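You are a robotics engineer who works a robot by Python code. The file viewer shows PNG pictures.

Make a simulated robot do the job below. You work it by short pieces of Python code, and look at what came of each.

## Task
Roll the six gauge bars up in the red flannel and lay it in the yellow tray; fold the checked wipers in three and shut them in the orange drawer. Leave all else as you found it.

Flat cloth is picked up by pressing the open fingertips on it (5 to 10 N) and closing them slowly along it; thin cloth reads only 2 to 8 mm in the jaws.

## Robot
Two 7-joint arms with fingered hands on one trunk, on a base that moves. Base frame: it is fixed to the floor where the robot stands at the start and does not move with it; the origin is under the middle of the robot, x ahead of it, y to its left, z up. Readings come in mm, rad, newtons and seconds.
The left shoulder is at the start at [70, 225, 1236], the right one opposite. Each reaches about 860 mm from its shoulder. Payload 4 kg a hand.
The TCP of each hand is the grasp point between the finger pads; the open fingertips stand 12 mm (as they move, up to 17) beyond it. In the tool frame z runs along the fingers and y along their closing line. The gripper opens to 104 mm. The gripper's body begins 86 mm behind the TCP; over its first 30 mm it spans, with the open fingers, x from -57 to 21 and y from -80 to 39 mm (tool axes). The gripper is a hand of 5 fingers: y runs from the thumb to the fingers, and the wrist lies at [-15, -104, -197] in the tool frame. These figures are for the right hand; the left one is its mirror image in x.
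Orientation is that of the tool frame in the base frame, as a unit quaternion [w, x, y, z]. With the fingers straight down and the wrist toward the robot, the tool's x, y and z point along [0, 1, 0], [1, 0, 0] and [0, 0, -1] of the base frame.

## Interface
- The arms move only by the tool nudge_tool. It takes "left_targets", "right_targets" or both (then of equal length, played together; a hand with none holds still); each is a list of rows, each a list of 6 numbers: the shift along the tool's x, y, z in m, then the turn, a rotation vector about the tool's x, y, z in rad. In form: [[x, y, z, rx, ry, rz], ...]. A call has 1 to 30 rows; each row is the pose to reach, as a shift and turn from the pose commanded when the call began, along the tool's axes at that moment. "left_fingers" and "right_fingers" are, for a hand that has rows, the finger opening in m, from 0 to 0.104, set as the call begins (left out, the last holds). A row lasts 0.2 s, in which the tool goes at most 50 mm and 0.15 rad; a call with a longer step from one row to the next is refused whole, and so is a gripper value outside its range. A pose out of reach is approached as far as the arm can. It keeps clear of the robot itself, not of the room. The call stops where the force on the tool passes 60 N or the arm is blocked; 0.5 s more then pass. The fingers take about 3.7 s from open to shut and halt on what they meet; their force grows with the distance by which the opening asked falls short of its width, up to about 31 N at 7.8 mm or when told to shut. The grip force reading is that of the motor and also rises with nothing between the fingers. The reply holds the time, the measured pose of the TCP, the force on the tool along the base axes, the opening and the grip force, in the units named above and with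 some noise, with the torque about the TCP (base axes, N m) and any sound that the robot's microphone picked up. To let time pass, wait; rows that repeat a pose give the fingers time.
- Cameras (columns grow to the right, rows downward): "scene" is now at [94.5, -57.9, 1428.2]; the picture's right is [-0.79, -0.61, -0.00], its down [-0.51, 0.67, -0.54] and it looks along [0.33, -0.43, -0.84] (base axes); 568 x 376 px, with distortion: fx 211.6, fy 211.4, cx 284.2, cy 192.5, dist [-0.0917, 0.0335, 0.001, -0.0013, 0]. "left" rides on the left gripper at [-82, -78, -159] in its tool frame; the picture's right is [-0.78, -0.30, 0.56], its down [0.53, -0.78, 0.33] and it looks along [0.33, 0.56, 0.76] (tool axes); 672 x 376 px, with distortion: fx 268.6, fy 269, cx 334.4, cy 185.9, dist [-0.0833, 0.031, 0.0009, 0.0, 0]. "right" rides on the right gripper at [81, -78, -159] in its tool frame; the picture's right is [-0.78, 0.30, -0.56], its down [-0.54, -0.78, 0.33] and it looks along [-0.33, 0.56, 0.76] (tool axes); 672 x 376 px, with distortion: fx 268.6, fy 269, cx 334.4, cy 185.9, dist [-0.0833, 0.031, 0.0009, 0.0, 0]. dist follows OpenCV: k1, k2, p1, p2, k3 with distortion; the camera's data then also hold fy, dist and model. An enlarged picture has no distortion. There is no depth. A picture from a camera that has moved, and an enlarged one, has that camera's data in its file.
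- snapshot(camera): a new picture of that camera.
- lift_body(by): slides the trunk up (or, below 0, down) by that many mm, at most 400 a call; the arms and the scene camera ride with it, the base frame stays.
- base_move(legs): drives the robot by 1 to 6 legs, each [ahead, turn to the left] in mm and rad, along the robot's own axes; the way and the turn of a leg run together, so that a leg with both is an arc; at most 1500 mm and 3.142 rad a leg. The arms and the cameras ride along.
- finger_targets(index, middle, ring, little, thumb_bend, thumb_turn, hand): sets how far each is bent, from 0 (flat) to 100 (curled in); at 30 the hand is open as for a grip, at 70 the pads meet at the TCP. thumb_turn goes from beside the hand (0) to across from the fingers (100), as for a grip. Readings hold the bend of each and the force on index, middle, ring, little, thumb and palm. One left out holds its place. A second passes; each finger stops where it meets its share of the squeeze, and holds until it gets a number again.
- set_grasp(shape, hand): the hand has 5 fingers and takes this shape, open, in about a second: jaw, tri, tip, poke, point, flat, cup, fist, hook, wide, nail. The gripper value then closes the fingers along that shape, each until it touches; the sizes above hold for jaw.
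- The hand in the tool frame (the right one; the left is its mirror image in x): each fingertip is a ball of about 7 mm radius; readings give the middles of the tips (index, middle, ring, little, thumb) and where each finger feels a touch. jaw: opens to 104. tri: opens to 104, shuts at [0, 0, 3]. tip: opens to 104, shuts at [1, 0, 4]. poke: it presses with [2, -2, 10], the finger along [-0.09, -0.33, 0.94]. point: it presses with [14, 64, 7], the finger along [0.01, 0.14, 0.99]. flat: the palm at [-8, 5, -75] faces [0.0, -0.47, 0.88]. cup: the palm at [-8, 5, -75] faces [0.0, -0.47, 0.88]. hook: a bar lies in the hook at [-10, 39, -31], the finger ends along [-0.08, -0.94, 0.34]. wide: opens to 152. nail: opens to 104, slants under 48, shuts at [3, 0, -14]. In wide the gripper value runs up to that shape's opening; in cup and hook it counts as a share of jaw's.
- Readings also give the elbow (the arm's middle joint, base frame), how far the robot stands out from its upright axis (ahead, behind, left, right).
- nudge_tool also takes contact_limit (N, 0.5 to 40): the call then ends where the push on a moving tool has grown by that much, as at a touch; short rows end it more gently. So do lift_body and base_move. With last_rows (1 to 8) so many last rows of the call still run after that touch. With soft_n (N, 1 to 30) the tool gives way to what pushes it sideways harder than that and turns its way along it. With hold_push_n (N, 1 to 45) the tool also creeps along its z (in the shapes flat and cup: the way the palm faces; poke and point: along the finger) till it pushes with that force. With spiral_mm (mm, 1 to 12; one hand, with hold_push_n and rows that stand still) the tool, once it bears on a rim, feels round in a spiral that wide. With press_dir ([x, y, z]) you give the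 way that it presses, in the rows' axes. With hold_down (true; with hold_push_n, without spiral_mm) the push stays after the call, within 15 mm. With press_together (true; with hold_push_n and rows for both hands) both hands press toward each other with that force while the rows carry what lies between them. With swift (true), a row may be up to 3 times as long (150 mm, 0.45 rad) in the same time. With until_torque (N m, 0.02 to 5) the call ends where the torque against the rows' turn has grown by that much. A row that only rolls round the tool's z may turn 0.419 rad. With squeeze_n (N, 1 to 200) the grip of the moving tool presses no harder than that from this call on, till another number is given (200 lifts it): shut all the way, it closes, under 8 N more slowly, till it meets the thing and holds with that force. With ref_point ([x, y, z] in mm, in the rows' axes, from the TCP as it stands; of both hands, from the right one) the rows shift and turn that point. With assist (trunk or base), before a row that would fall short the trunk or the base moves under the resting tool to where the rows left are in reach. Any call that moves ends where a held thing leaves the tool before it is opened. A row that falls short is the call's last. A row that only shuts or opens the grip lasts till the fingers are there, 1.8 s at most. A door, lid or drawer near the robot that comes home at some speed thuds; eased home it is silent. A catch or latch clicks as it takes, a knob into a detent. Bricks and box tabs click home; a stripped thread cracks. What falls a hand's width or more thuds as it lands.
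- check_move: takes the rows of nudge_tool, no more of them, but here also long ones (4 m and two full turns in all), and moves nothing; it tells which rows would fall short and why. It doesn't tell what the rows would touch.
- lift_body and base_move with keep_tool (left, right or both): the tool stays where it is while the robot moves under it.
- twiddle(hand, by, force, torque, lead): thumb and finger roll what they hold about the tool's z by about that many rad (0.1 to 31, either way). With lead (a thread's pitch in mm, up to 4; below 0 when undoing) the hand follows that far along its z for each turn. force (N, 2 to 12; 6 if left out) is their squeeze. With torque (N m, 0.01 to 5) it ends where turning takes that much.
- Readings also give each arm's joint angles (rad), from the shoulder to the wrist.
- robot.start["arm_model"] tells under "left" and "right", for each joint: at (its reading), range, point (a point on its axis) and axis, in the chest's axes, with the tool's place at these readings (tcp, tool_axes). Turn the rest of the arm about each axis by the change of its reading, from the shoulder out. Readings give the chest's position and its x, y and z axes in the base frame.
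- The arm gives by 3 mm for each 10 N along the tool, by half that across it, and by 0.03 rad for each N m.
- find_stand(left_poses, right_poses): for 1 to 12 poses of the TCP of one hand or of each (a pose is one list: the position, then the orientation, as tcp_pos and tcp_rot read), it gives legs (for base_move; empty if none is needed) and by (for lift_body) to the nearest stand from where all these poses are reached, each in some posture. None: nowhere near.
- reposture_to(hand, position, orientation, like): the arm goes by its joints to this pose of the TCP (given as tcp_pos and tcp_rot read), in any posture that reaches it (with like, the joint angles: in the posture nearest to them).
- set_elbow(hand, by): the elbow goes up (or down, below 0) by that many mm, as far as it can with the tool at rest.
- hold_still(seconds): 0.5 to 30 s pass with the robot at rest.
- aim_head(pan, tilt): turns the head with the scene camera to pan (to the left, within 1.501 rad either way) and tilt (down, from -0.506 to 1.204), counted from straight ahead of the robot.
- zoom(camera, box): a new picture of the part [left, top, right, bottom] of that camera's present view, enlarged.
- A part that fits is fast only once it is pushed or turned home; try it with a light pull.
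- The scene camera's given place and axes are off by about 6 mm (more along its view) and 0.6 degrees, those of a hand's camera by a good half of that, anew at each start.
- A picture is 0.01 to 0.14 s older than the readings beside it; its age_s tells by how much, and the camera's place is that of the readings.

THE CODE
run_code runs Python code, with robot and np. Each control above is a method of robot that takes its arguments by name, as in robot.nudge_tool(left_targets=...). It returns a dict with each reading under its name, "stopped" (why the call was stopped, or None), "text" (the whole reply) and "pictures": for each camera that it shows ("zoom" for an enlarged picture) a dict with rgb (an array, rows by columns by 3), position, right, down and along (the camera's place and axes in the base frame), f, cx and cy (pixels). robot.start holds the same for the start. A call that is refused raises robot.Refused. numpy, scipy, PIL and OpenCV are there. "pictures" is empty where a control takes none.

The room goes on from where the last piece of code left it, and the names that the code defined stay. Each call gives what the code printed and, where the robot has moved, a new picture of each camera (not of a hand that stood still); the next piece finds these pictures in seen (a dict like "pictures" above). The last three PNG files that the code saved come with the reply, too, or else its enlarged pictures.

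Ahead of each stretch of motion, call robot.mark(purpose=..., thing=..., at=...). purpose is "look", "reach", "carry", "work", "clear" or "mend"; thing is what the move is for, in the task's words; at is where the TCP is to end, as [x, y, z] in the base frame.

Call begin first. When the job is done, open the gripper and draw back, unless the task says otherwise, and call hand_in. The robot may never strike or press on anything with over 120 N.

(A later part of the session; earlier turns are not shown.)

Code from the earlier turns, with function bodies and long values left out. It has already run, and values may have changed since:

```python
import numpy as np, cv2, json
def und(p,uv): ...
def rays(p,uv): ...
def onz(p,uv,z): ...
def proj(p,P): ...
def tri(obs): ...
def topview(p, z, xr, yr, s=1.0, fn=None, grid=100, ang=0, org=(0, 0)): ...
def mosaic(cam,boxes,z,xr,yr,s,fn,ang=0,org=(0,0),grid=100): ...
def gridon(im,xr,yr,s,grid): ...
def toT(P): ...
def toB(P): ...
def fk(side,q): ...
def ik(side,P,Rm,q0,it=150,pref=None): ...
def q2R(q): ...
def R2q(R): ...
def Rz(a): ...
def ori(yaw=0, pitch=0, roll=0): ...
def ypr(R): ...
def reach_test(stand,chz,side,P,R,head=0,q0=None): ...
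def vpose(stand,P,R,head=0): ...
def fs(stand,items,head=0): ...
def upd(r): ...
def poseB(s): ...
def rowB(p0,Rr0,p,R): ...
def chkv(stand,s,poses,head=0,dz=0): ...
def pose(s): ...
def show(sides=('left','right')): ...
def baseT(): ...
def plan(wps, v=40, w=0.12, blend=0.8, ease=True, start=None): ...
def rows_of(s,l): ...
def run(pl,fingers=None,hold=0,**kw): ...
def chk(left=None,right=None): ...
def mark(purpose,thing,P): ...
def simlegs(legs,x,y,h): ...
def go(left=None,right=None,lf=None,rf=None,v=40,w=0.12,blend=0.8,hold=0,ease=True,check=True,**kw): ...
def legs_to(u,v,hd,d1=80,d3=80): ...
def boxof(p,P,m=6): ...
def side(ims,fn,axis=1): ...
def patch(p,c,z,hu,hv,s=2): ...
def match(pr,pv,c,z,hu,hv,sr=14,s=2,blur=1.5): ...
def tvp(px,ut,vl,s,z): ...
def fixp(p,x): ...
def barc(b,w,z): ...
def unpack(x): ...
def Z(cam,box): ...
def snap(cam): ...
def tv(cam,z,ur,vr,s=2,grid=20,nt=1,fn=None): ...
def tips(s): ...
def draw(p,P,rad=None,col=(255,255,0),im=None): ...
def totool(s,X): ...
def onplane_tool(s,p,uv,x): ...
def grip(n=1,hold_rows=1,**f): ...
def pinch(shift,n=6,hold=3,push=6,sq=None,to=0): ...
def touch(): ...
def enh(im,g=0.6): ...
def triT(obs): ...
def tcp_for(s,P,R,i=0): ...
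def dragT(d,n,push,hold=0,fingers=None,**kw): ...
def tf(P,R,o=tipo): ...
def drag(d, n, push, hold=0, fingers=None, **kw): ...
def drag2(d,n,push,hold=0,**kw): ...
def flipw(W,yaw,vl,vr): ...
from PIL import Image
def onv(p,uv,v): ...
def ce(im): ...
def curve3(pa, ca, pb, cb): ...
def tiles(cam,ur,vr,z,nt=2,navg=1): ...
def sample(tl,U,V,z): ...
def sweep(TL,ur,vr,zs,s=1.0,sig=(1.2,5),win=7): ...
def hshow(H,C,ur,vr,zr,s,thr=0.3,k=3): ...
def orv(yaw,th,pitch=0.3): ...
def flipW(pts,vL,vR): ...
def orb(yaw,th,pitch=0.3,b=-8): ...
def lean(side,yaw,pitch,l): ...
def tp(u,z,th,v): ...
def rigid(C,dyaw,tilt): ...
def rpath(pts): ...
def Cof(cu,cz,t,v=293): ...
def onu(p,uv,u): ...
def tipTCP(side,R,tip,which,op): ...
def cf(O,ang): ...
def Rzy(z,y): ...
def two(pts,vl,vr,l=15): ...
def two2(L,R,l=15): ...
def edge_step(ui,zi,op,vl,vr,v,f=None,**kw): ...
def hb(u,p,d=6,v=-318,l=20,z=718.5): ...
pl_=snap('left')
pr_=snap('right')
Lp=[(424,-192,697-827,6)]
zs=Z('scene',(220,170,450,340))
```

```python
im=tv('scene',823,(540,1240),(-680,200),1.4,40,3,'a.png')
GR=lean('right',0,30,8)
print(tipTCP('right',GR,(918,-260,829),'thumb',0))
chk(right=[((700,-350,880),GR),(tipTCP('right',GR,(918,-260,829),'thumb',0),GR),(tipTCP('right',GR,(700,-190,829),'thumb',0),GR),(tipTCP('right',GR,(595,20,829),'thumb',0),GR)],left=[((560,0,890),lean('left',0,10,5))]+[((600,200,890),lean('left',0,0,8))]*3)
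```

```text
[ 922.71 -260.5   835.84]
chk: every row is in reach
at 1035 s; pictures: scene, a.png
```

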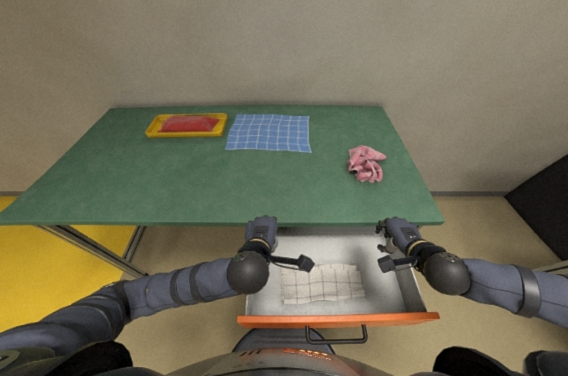

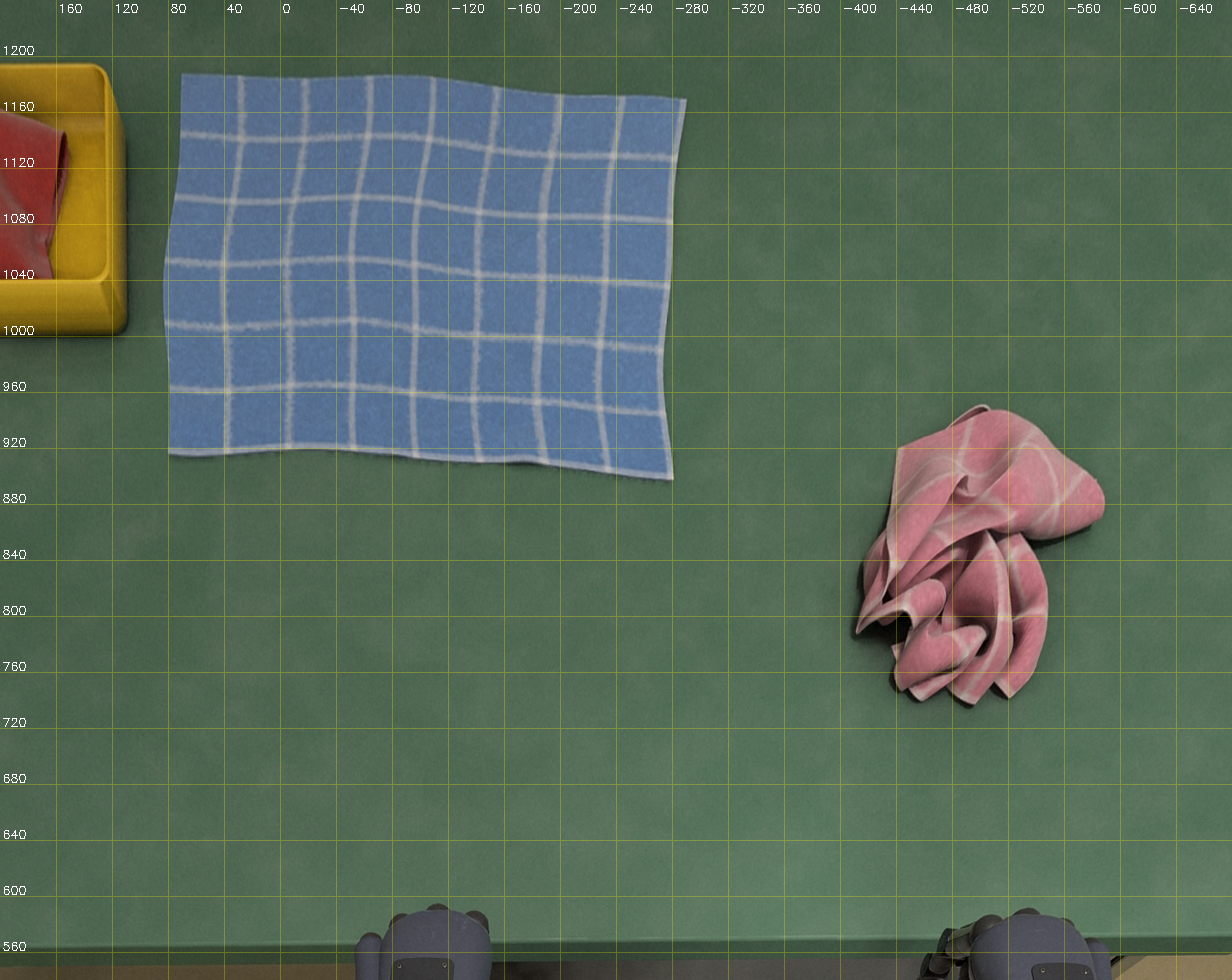

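```python
Pt=tipTCP('right',GR,(918,-258,830),'thumb',3)
mark('reach','blue wiper, corner',Pt)
go(right=[((680,-340,890),lean('right',0,24,8)),(Pt+[-15,0,22],GR),(Pt,GR)],left=[((560,0,885),lean('left',0,12,5)),((600,170,885),lean('left',0,2,8)),((600,180,885),lean('left',0,0,8))],rf=3,lf=30,v=[32,28,7],hold=1)
show(['right']);print(tips('right')[[0,4]])
z2=Z('right',(212,140,412,310));Image.fromarray(z2['rgb']).save('a.png')
```

```text
t 1039.9 stopped None
right [ 924.6 -259.8  839. ] ypr [ 0.  30.1  7.8] open 1.6 grip 0.0 F [-1.3 -0.5  0.3] ff [0.0, 0.0, 0.1, 0.1, 0.0, 0.1] elb [ 475. -432. 1056.] q [1.13, 0.16, -1.45, 0.66, -0.04, -0.39, 1.57]
  > left joints allow a turn about the tool's z of: [3.316, -2.443]
  > right joints allow a turn about the tool's z of: [0.698, -0.698]
[[ 933.76 -257.45  840.14]
 [ 917.23 -258.97  831.36]]
at 1040 s; pictures: scene, right, left, a.png
```

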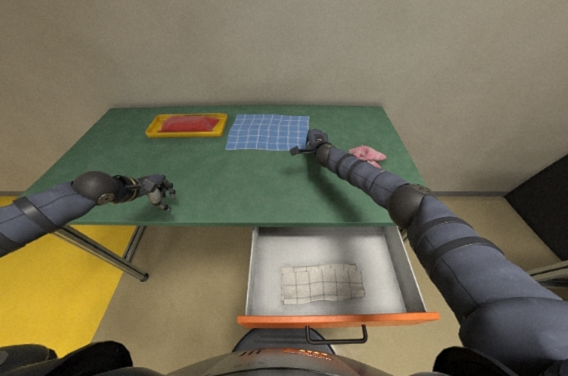

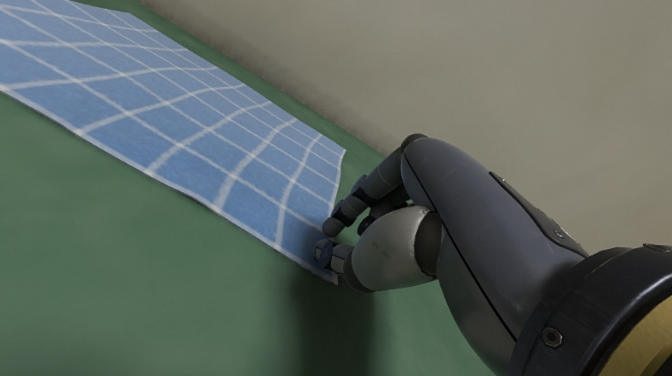

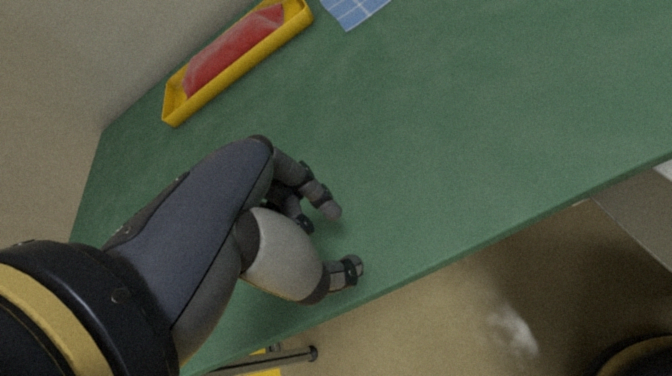

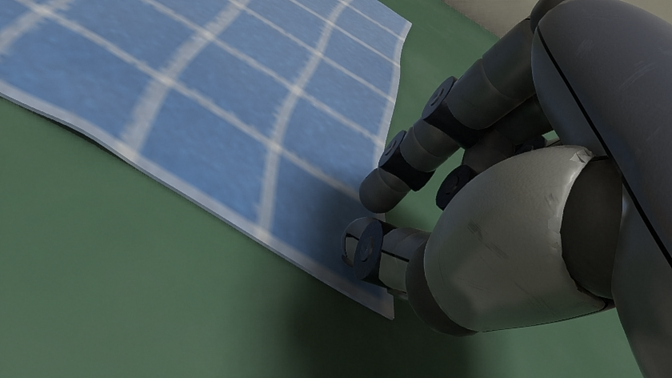

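```python
def dragpath(d,push,**kw):
    a={}
    for s,D in d.items():
        p,R=pose(s);a[s+'_targets']=[[float(x) for x in R.T@np.array([q[0],q[1],0.])/1000]+[0,0,0] for q in D]
    pd=R.T@np.array([0,0,-1.]);pd[0]=0
    return upd(robot.nudge_tool(**a,hold_push_n=push,press_dir=[float(x) for x in pd/np.linalg.norm(pd)],**kw))
arc=lambda s,Rr=375:np.array([-Rr*np.sin(s/Rr),Rr*(1-np.cos(s/Rr))])
mark('work','draw the blue wiper in',(595,-60,836))
drag2({'right':(0,0,-1.5)},1,5,hold=3);show(['right'])
dragpath({'right':[arc(s) for s in np.r_[3,9,18,30,44,58,72,86,100,114,128,142,156,170,184,198]]},5);show(['right'])
im=tv('scene',823,(540,1240),(-480,200),1.2,40,2,'a.png')
```

```text
t 1041.2 stopped None
right [ 924.2 -259.1  834.8] ypr [-0.  30.2  7.7] open 2.7 grip 0.0 F [-1.1  0.4  3.1] ff [0.0, 0.0, 0.0, 0.1, 0.0, 0.0] elb [ 473. -427. 1054.] q [1.12, 0.15, -1.44, 0.64, -0.07, -0.38, 1.58]
  > right joints allow a turn about the tool's z of: [0.698, -0.698]
t 1044.9 stopped None
right [ 735.9 -208.6  838.3] ypr [-0.1 30.3  7.7] open 2.3 grip 0.0 F [-1.1 -0.7  5.3] ff [0.0, 0.0, 0.1, 0.0, 0.1, 0.0] elb [ 408. -523.  995.] q [0.84, 0.45, -1.37, 1.63, -0.26, -1.03, 1.58]
  > right joints allow a turn about the tool's z of: [2.443, -5.934]
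at 1045 s; pictures: scene, right, a.png
```

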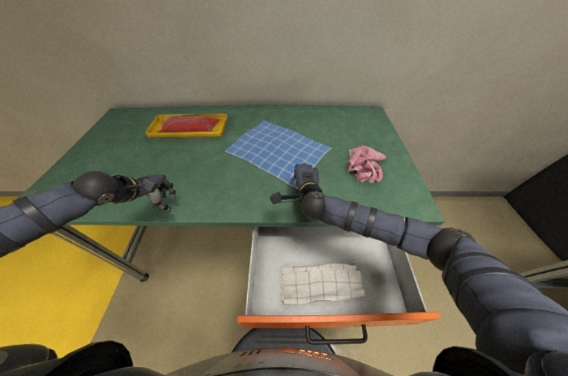

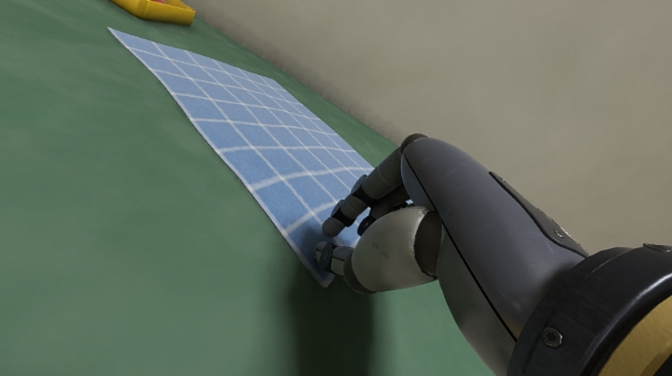

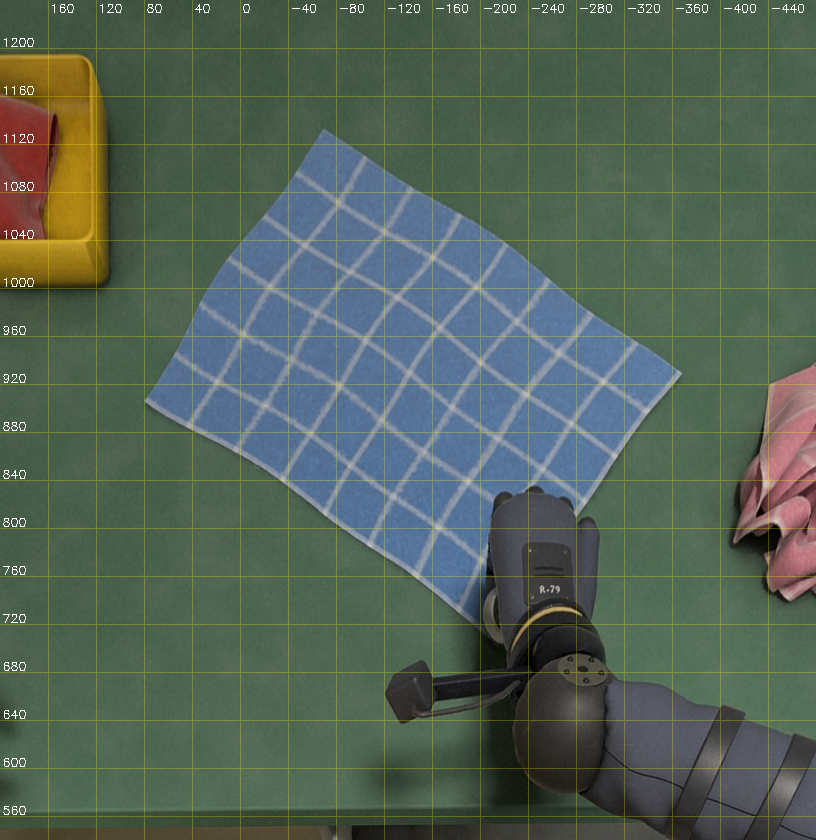

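```python
c0=np.array([729,-207.]);piv=np.array([905,78.])
pts=[piv+335*np.array([-np.sin(a),-np.cos(a)]) for a in np.radians(np.linspace(31.7,62,14))][1:]
e=pts[-1];pts+= [e+(np.array([598,25])-e)*f+np.array([-4*np.sin(np.pi*f),0]) for f in [0.13,0.26,0.39,0.52,0.65,0.78,0.89,0.96,1]]
dragpath({'right':[q-c0 for q in pts]},5);show(['right'])
im=tv('scene',823,(540,1040),(-400,240),1.6,40,2,'a.png')
```

```text
t 1049.7 stopped None
right [604.   23.3 837.4] ypr [-0.  30.2  7.7] open 2.3 grip 0.0 F [-0.5 -2.1  1. ] ff [0.0, 0.1, 0.1, 0.0, 0.0, 0.1] elb [ 374. -325.  941.] q [0.65, -0.16, -1.44, 1.42, -0.53, -1.41, 1.53]
  > right joints allow a turn about the tool's z of: [0.0, -2.094]
at 1050 s; pictures: scene, right, a.png
```

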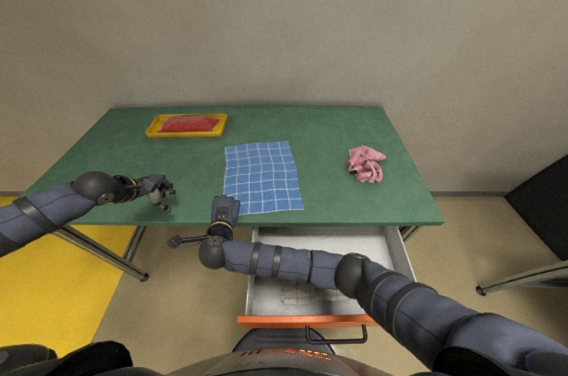

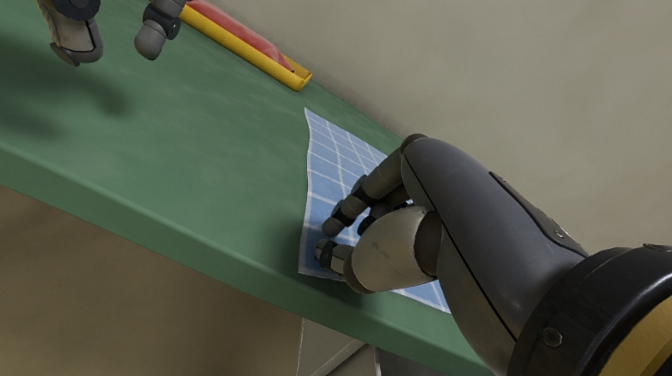

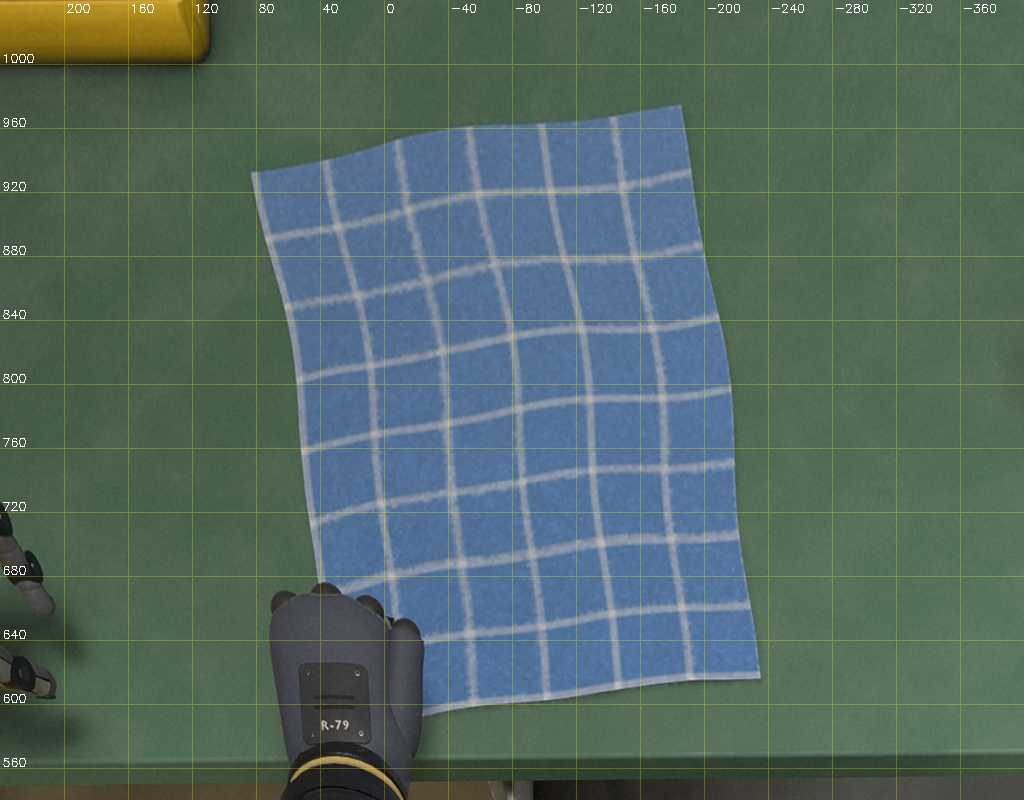

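```python
pr_=snap('right');Pc=toT(onz(pr_,np.array([(299,272.5)]),822)[0]);print(Pc.round(1))
GL=lean('left',0,-3,5);GR=lean('right',0,-3,5)
iL=(Pc[0]+23,Pc[1]-19);iR=(635,-210)
mark('reach','blue wiper, near corners',(580,iL[1],834))
go(left=[((600,180,885),lean('left',0,0,8)),((595,150,880),GL),(tipTCP('left',GL,(*iL,852),'index',30),GL),(tipTCP('left',GL,(*iL,830),'index',30),GL)],
   right=[((604,15,862),lean('right',0,26,8)),((610,-110,872),lean('right',0,10,6)),(tipTCP('right',GR,(*iR,852),'index',30),GR),(tipTCP('right',GR,(*iR,830),'index',30),GR)],lf=30,rf=30,v=[12,26,26,7],hold=1)
show(['left','right']);print(tips('left')[[0,4]],tips('right')[[0,4]])
ims=[tv('left',822,(540,660),(-60,80),4,10,2),tv('right',822,(540,660),(-280,-140),4,10,2)];side(ims,'a.png')
```

```text
[569.3  37.8 822. ]
t 1053.5 stopped None
left [569.4  19.  834.7] ypr [-0.6 -3.2 -5.3] open 29.2 grip 0.1 F [ 1.4  0.5 -0.2] ff [0.0, 0.0, 0.0, 0.0, 0.1, 0.0] elb [ 299.  307. 1026.] q [0.58, 0.93, -0.97, 2.14, 0.52, -1.26, 1.1]
right [ 613.4 -210.4  834.1] ypr [ 0.3 -2.8  5.1] open 28.1 grip 0.0 F [-0.3 -0.   2.2] ff [0.0, 0.0, 0.0, 0.0, 0.0, 0.0] elb [ 396. -525.  984.] q [0.78, 0.45, -1.15, 1.88, 0.37, -1.47, 1.21]
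  > left joints allow a turn about the tool's z of: [3.84, -1.92]
  > right joints allow a turn about the tool's z of: [1.92, -3.84]
[[591.02  18.06 829.24]
 [545.48  18.95 833.33]] [[ 634.27 -210.52  828.94]
 [ 590.59 -210.05  832.44]]
at 1054 s; pictures: scene, right, left, a.png
```

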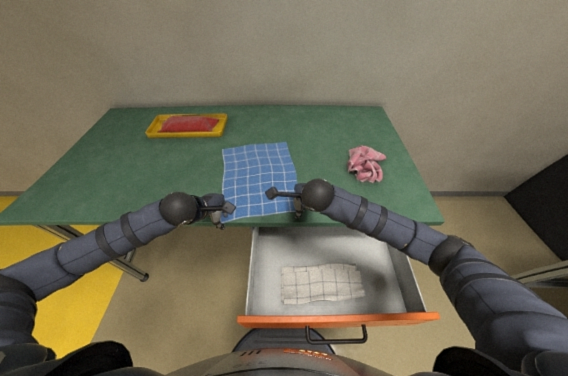

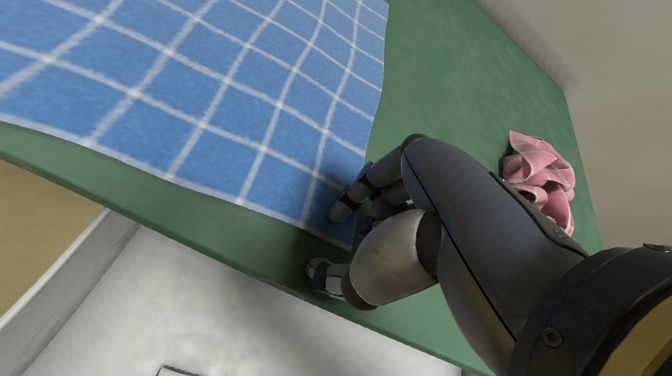

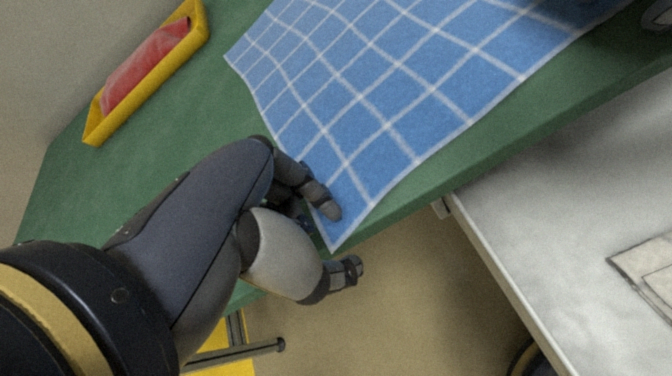

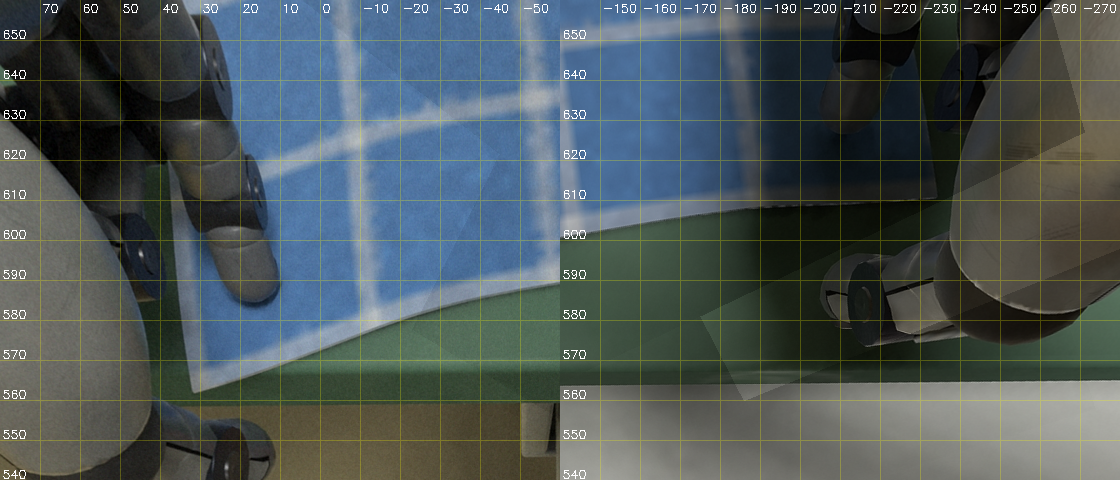

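```python
def under(vl,vr,op=46,zi=832,u0=567,uf=602):
    Lw=[];Rw=[]
    for p,o,u,z in [(0,34,u0,zi+1),(18,42,u0-2,zi+1),(36,op,u0,zi+1),(36,op,uf,zi)]:
        L_=lean('left',0,p,5);R_=lean('right',0,p,5)
        Lw.append((tipTCP('left',L_,(u,vl,z),'index',o),L_));Rw.append((tipTCP('right',R_,(u,vr,z),'index',o),R_))
    return go(left=Lw,right=Rw,lf=op,rf=op,v=8,w=0.1,hold=2,blend=0.4,squeeze_n=200)
mark('work','blue wiper, hem over the edge',(546,18,834))
drag2({'left':(0,0,0),'right':(0,0,0)},1,4,hold=3)
drag2({'left':(-22,0,0),'right':(-65,-2,0)},10,4,hold=1);print(tips('left')[[0,4]],tips('right')[[0,4]])
ims=[tv('left',822,(520,640),(-60,80),4,10,2),tv('right',822,(520,640),(-280,-140),4,10,2)];side(ims,'a.png')
under(16,-211);show(['left','right']);print(tips('left')[[0,4]],tips('right')[[0,4]])
z1=Z('left',(260,140,460,330));z2=Z('right',(212,140,412,330));side([z1['rgb'],z2['rgb']],'b.png')
```

```text
[[566.86  18.43 826.96]
 [522.5   18.58 830.71]] [[ 568.3  -212.    825.23]
 [ 524.51 -211.54  828.74]]
t 1060.8 stopped None
left [576.1  17.1 817. ] ypr [-0.1 35.9 -4.5] open 45.2 grip 0.0 F [ 1.5  1.6 -0.3] ff [0.0, 0.1, 0.0, 0.1, 0.0, 0.0] elb [216. 304. 986.] q [0.14, 0.92, -1.0, 2.13, -0.74, -0.96, 1.65]
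right [ 576.3 -211.   816.8] ypr [-0.1 35.8  4.8] open 47.2 grip 0.0 F [-1.1 -0.3 -0.1] ff [0.1, 0.0, 0.0, 0.0, 0.1, 0.0] elb [ 330. -548.  944.] q [0.54, 0.53, -1.48, 2.0, -0.69, -1.38, 1.63]
  > left joints allow a turn about the tool's z of: [1.92, -2.269]
  > right joints allow a turn about the tool's z of: [1.745, -2.094]
[[603.65  16.76 830.63]
 [552.73  16.72 796.42]] [[ 604.36 -210.85  832.08]
 [ 553.41 -210.59  795.53]]
at 1061 s; pictures: scene, right, left, a.png, b.png
```

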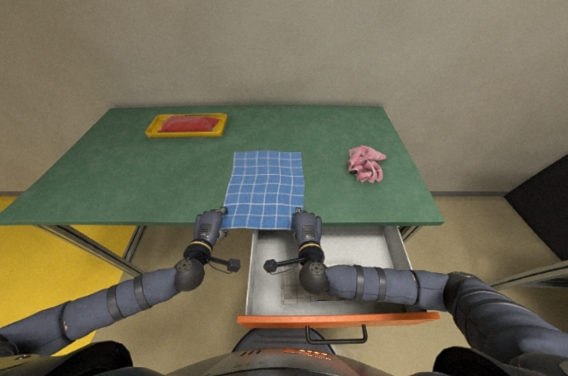

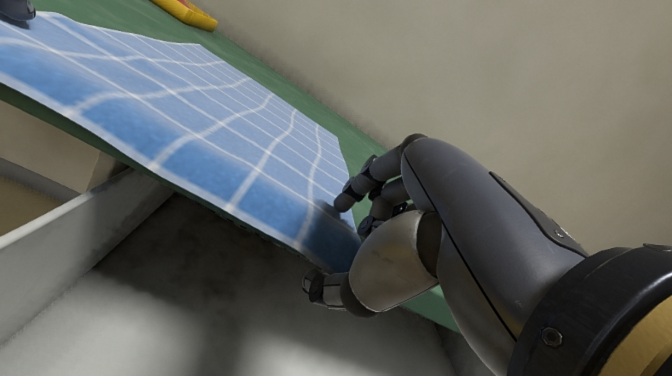

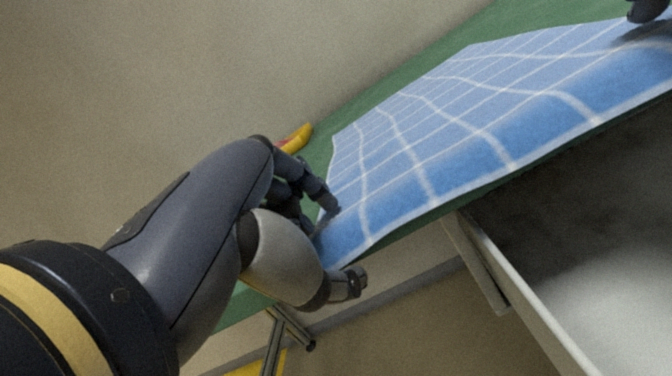

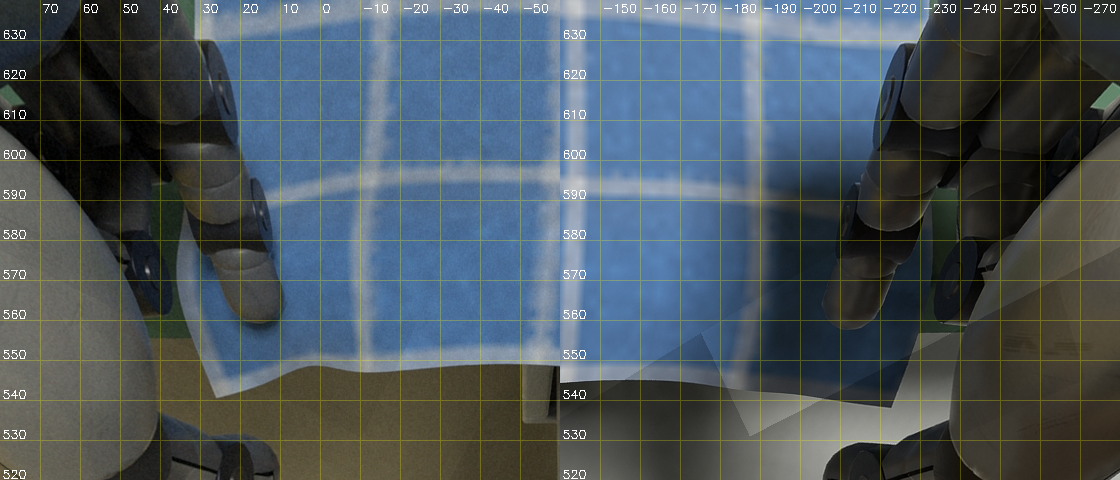

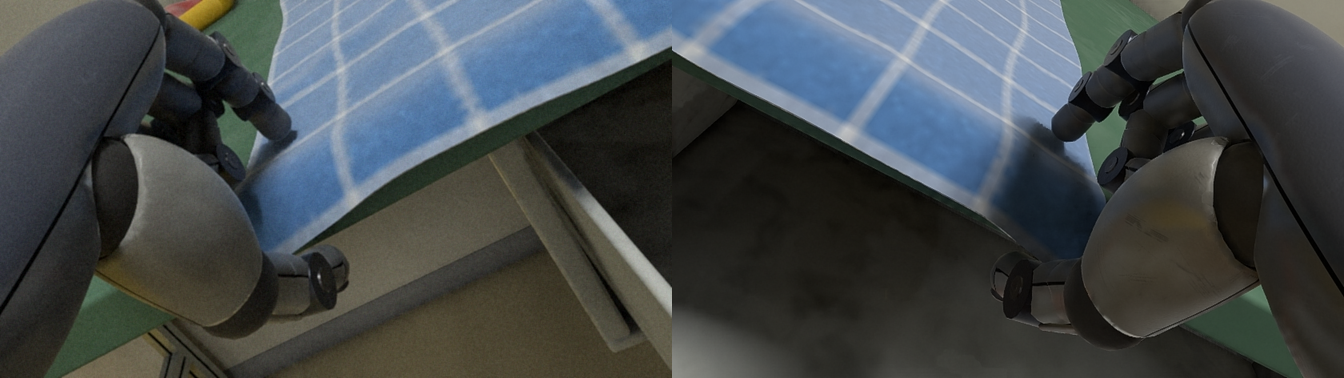

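```python
GL=lean('left',0,36,5);GR=lean('right',0,36,5)
edge_step(586,833,24,16,-211,2.6,hold=1);print(tips('left')[[0,4]],tips('right')[[0,4]])
edge_step(574,834,11,16,-211,3,hold=1);print(tips('left')[[0,4]],tips('right')[[0,4]])
edge_step(565,834,0,16,-211,3,hold=4,squeeze_n=14)
print(tips('left')[[0,4]],tips('right')[[0,4]]);show(['left','right'])
z1=Z('left',(260,140,460,310));z2=Z('right',(212,140,412,310));side([z1['rgb'],z2['rgb']],'b.png')
```

```text
[[572.74  14.51 828.15]
 [559.89  14.84 818.61]] [[ 573.81 -209.7   827.73]
 [ 560.75 -210.51  819.15]]
[[569.53  15.23 829.36]
 [555.58  15.92 821.51]] [[ 568.53 -210.18  830.62]
 [ 554.76 -211.64  820.32]]
[[562.65  13.23 832.44]
 [551.5   16.6  825.01]] [[ 562.09 -208.4   832.36]
 [ 552.33 -213.39  828.07]]
t 1065.8 stopped None
left [556.9  15.8 832. ] ypr [-0.1 36.  -4.5] open 3.9 grip 14.3 F [2.5 2.3 1.7] ff [0.1, 0.0, 0.0, 0.1, 0.1, 0.0] elb [206. 311. 993.] q [0.1, 0.95, -0.99, 2.21, -0.75, -1.0, 1.64]
right [ 557.1 -210.7  832.3] ypr [-0.2 36.   5.3] open 3.9 grip 14.5 F [-1.2  1.  -0.7] ff [0.0, 0.0, 0.1, 0.1, 0.0, 0.0] elb [ 323. -552.  942.] q [0.52, 0.54, -1.48, 2.08, -0.71, -1.43, 1.59]
  > left joints allow a turn about the tool's z of: [1.745, -2.269]
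  > right joints allow a turn about the tool's z of: [1.571, -2.269]
at 1066 s; pictures: scene, right, left, b.png
```

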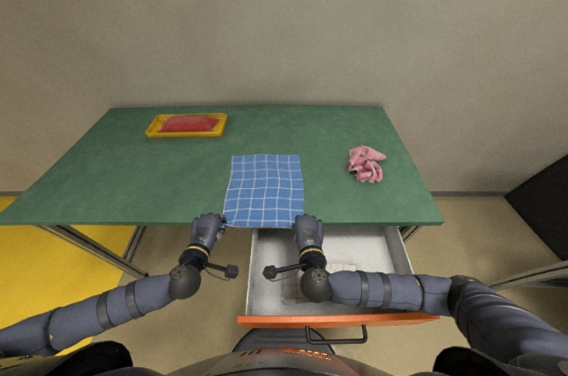

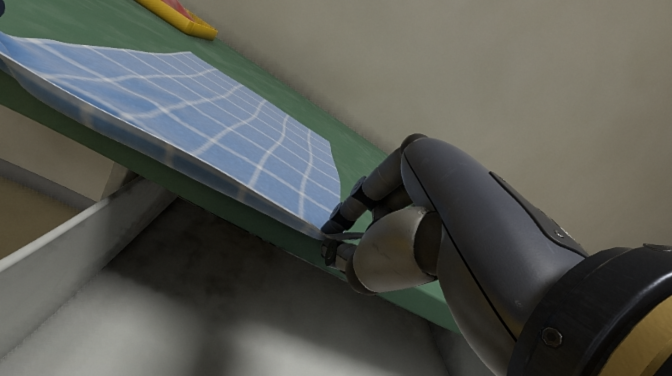

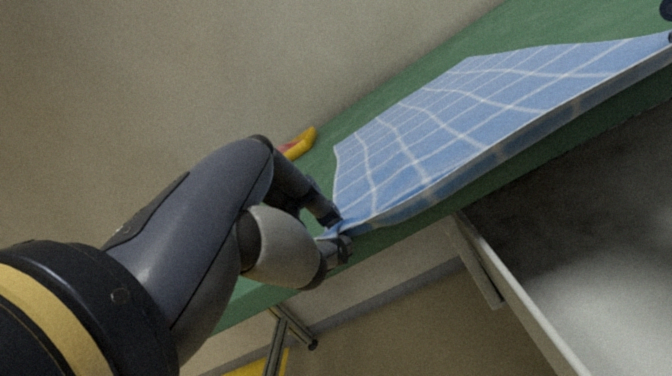

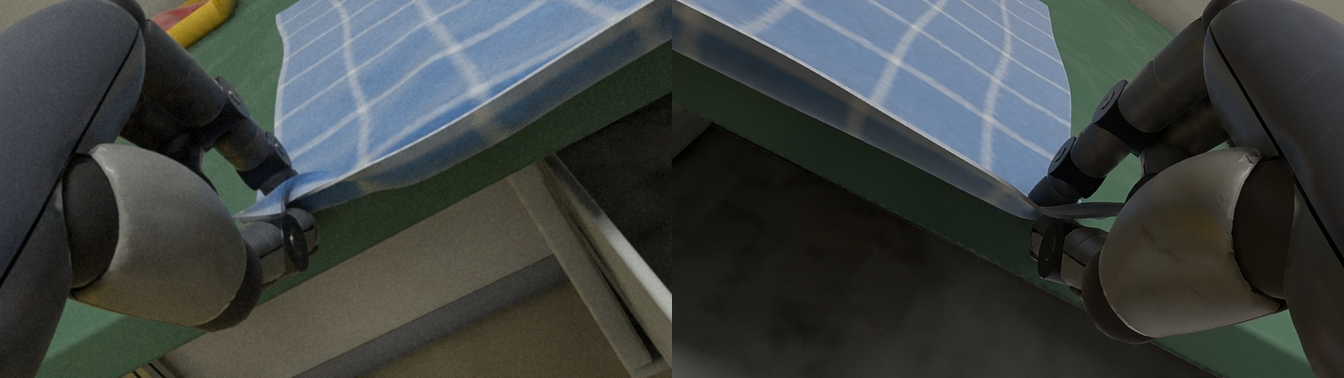

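```python
mark('carry','blue wiper',(850,15,949))
go(**two([(590,60,28),(625,200,12),(610,330,2),(598,362,-3)],15,-210,l=10),v=[12,22,20,10],w=0.08,hold=4);show(['left','right'])
zs=Z('scene',(140,40,380,280));Image.fromarray(zs['rgb']).resize((1136,754),Image.LANCZOS).save('b.png')
```

```text
t 1071.9 stopped None
left [ 597.7   16.4 1189.2] ypr [ -0.3  -2.9 -10.2] open 3.9 grip 13.8 F [ 1.6  0.1 -0.9] ff [0.1, 0.0, 0.1, 0.0, 0.0, 0.1] elb [ 403.  291. 1196.] q [1.51, 0.85, -0.83, 2.0, 1.35, -1.8, 1.06]
right [ 597.4 -210.4 1189.6] ypr [ 0.  -2.9 10. ] open 2.3 grip 13.5 F [-0.1 -1.2 -0.8] ff [0.0, 0.1, 0.0, 0.0, 0.0, 0.0] elb [ 476. -530. 1237.] q [1.67, 0.47, -1.06, 1.91, 1.26, -1.82, 1.38]
  > left joints allow a turn about the tool's z of: [2.618, -2.618]
  > right joints allow a turn about the tool's z of: [2.269, -2.967]
at 1072 s; pictures: scene, right, left, b.png
```

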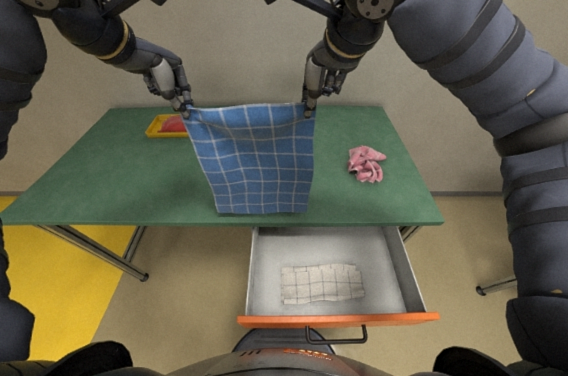

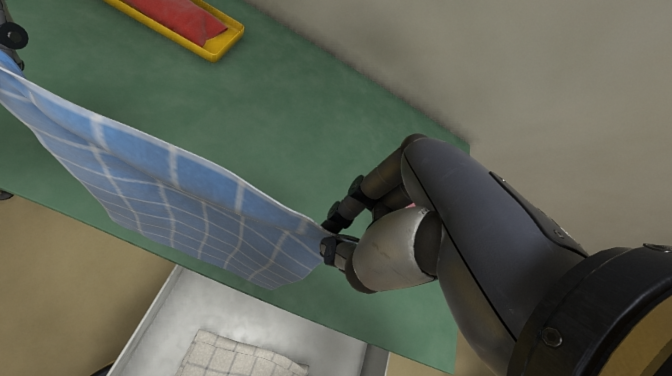

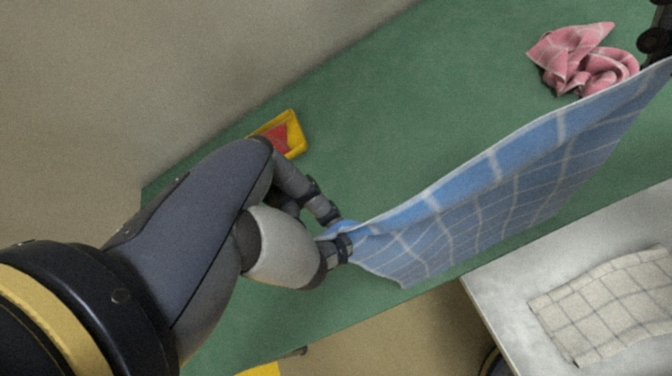

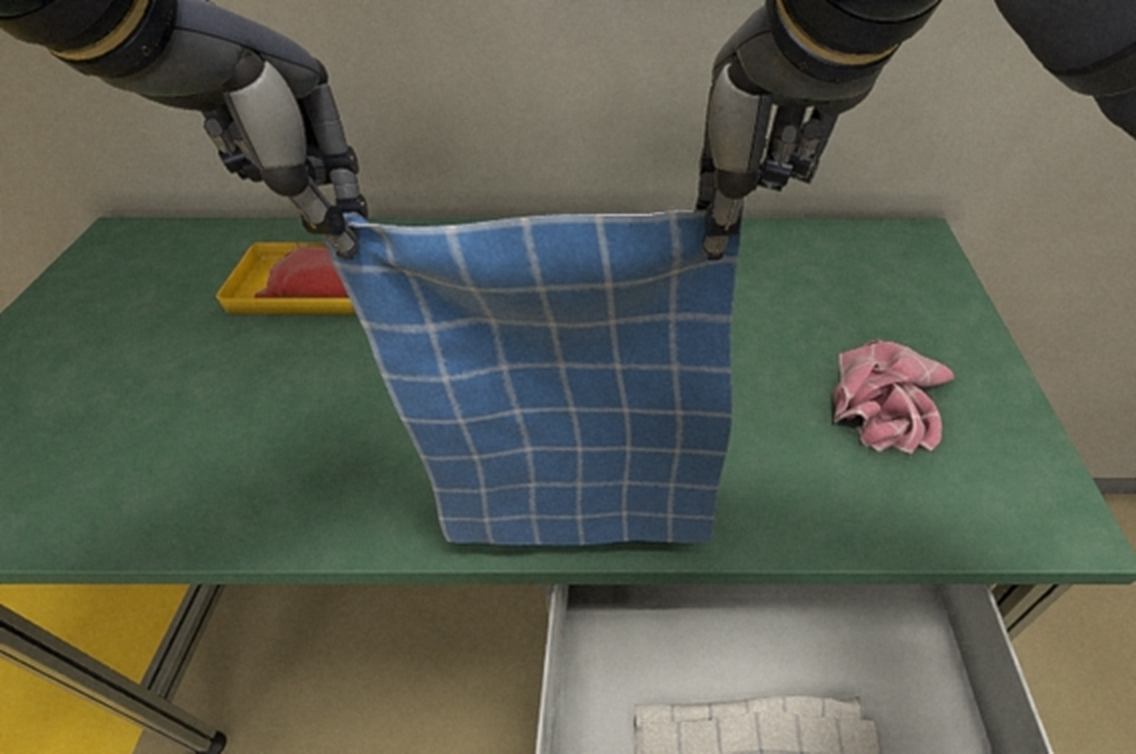

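```python
go(**two([(606,338,-4),(645,302,-4),(745,218,-2),(848,112,0)],15,-211,l=10),v=[10,12,18,18],w=0.08,hold=1);show(['left','right'])
im=tv('scene',823,(540,940),(-320,140),2,40,3,'a.png')
```

```text
t 1078.0 stopped None
left [847.5  14.5 939.7] ypr [ -0.3  -0.3 -10.1] open 3.9 grip 14.0 F [1.7 0.1 0.1] ff [0.0, 0.1, 0.0, 0.0, 0.1, 0.1] elb [ 461.  188. 1103.] q [1.22, 0.48, -1.08, 1.06, 0.97, -1.05, 0.56]
right [ 848.  -211.   939.2] ypr [ 0.  -0.1 10.1] open 2.3 grip 14.2 F [ 0.9 -0.1 -0.2] ff [0.0, 0.1, 0.0, 0.0, 0.0, 0.1] elb [ 496. -448. 1130.] q [1.36, 0.21, -1.35, 0.95, 0.95, -1.01, 0.87]
  > left joints allow a turn about the tool's z of: [0.873, -1.222]
  > right joints allow a turn about the tool's z of: [0.873, -1.047]
at 1078 s; pictures: scene, right, left, a.png
```

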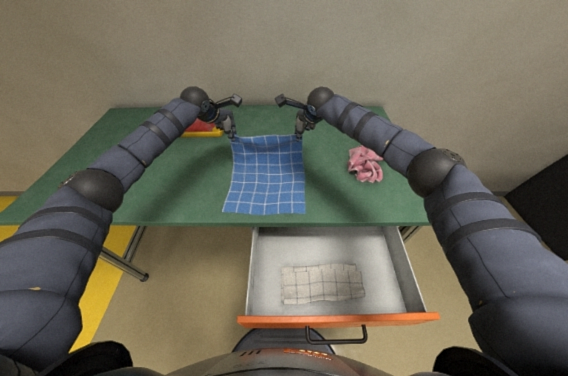

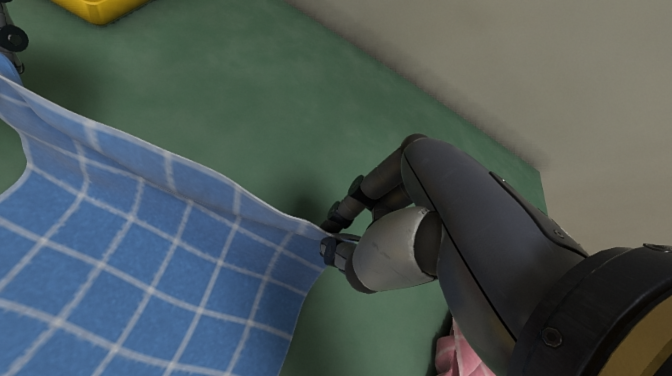

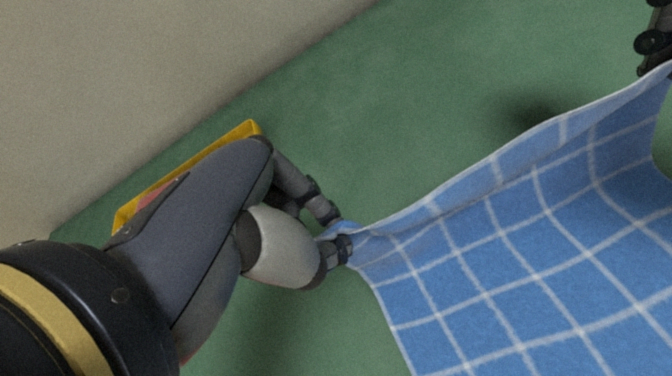

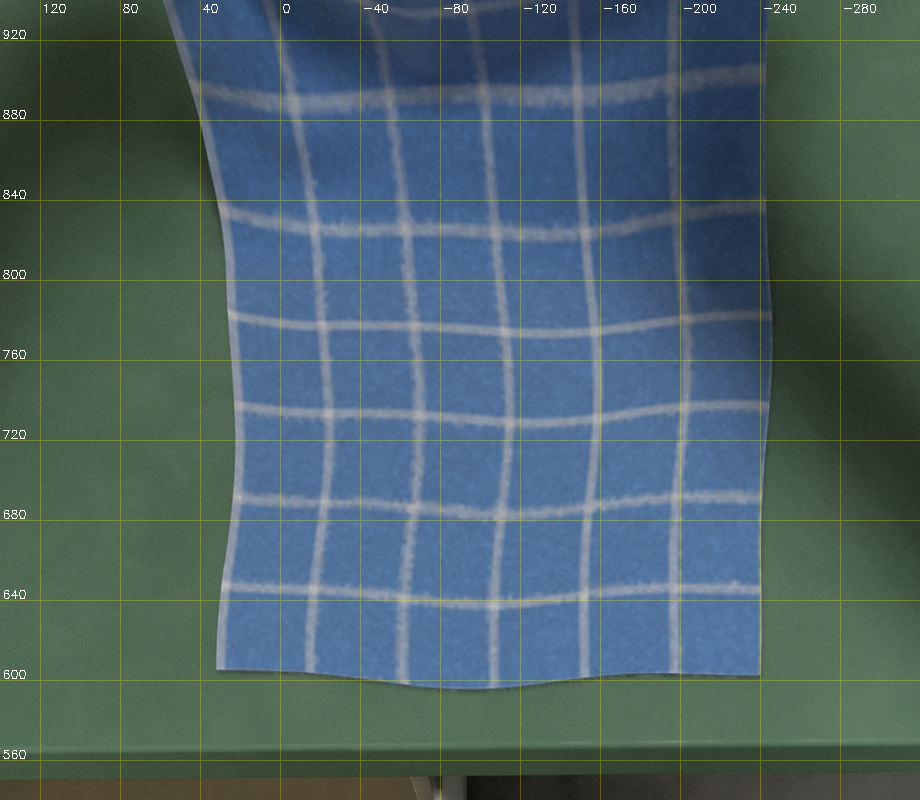

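```python
mark('work','fold the blue wiper',(757,6,847))
go(**two2([(843,10,90,6),(800,7,56,24),(758,6,20,41)],[(843,-216,90,6),(800,-219,56,24),(758,-220,20,41)],l=12),v=[10,13,11],w=0.08,blend=0.5,hold=1);show(['left','right'])
im=tv('scene',828,(580,900),(-290,70),2,20,2,'a.png')
z1=Z('left',(200,100,672,376));z2=Z('right',(0,50,420,376));side([z1['rgb'],z2['rgb']],'b.png')
```

```text
t 1081.7 stopped None
left [759.    5.9 846.4] ypr [  0.2  41.1 -11.9] open 3.9 grip 14.2 F [1.7 1.5 0.6] ff [0.0, 0.1, 0.0, 0.0, 0.0, 0.1] elb [294. 228. 942.] q [0.39, 0.6, -0.72, 1.63, -0.48, -0.48, 1.38]
right [ 758.1 -219.5  845.9] ypr [ 0.  40.8 11.7] open 2.3 grip 14.5 F [-0.5  0.3  0.5] ff [0.1, 0.1, 0.1, 0.0, 0.1, 0.0] elb [ 399. -534.  992.] q [0.82, 0.48, -1.39, 1.56, -0.56, -0.9, 1.82]
  > left joints allow a turn about the tool's z of: [5.411, -1.92]
  > right joints allow a turn about the tool's z of: [2.618, -5.76]
at 1082 s; pictures: scene, right, left, a.png, b.png
```

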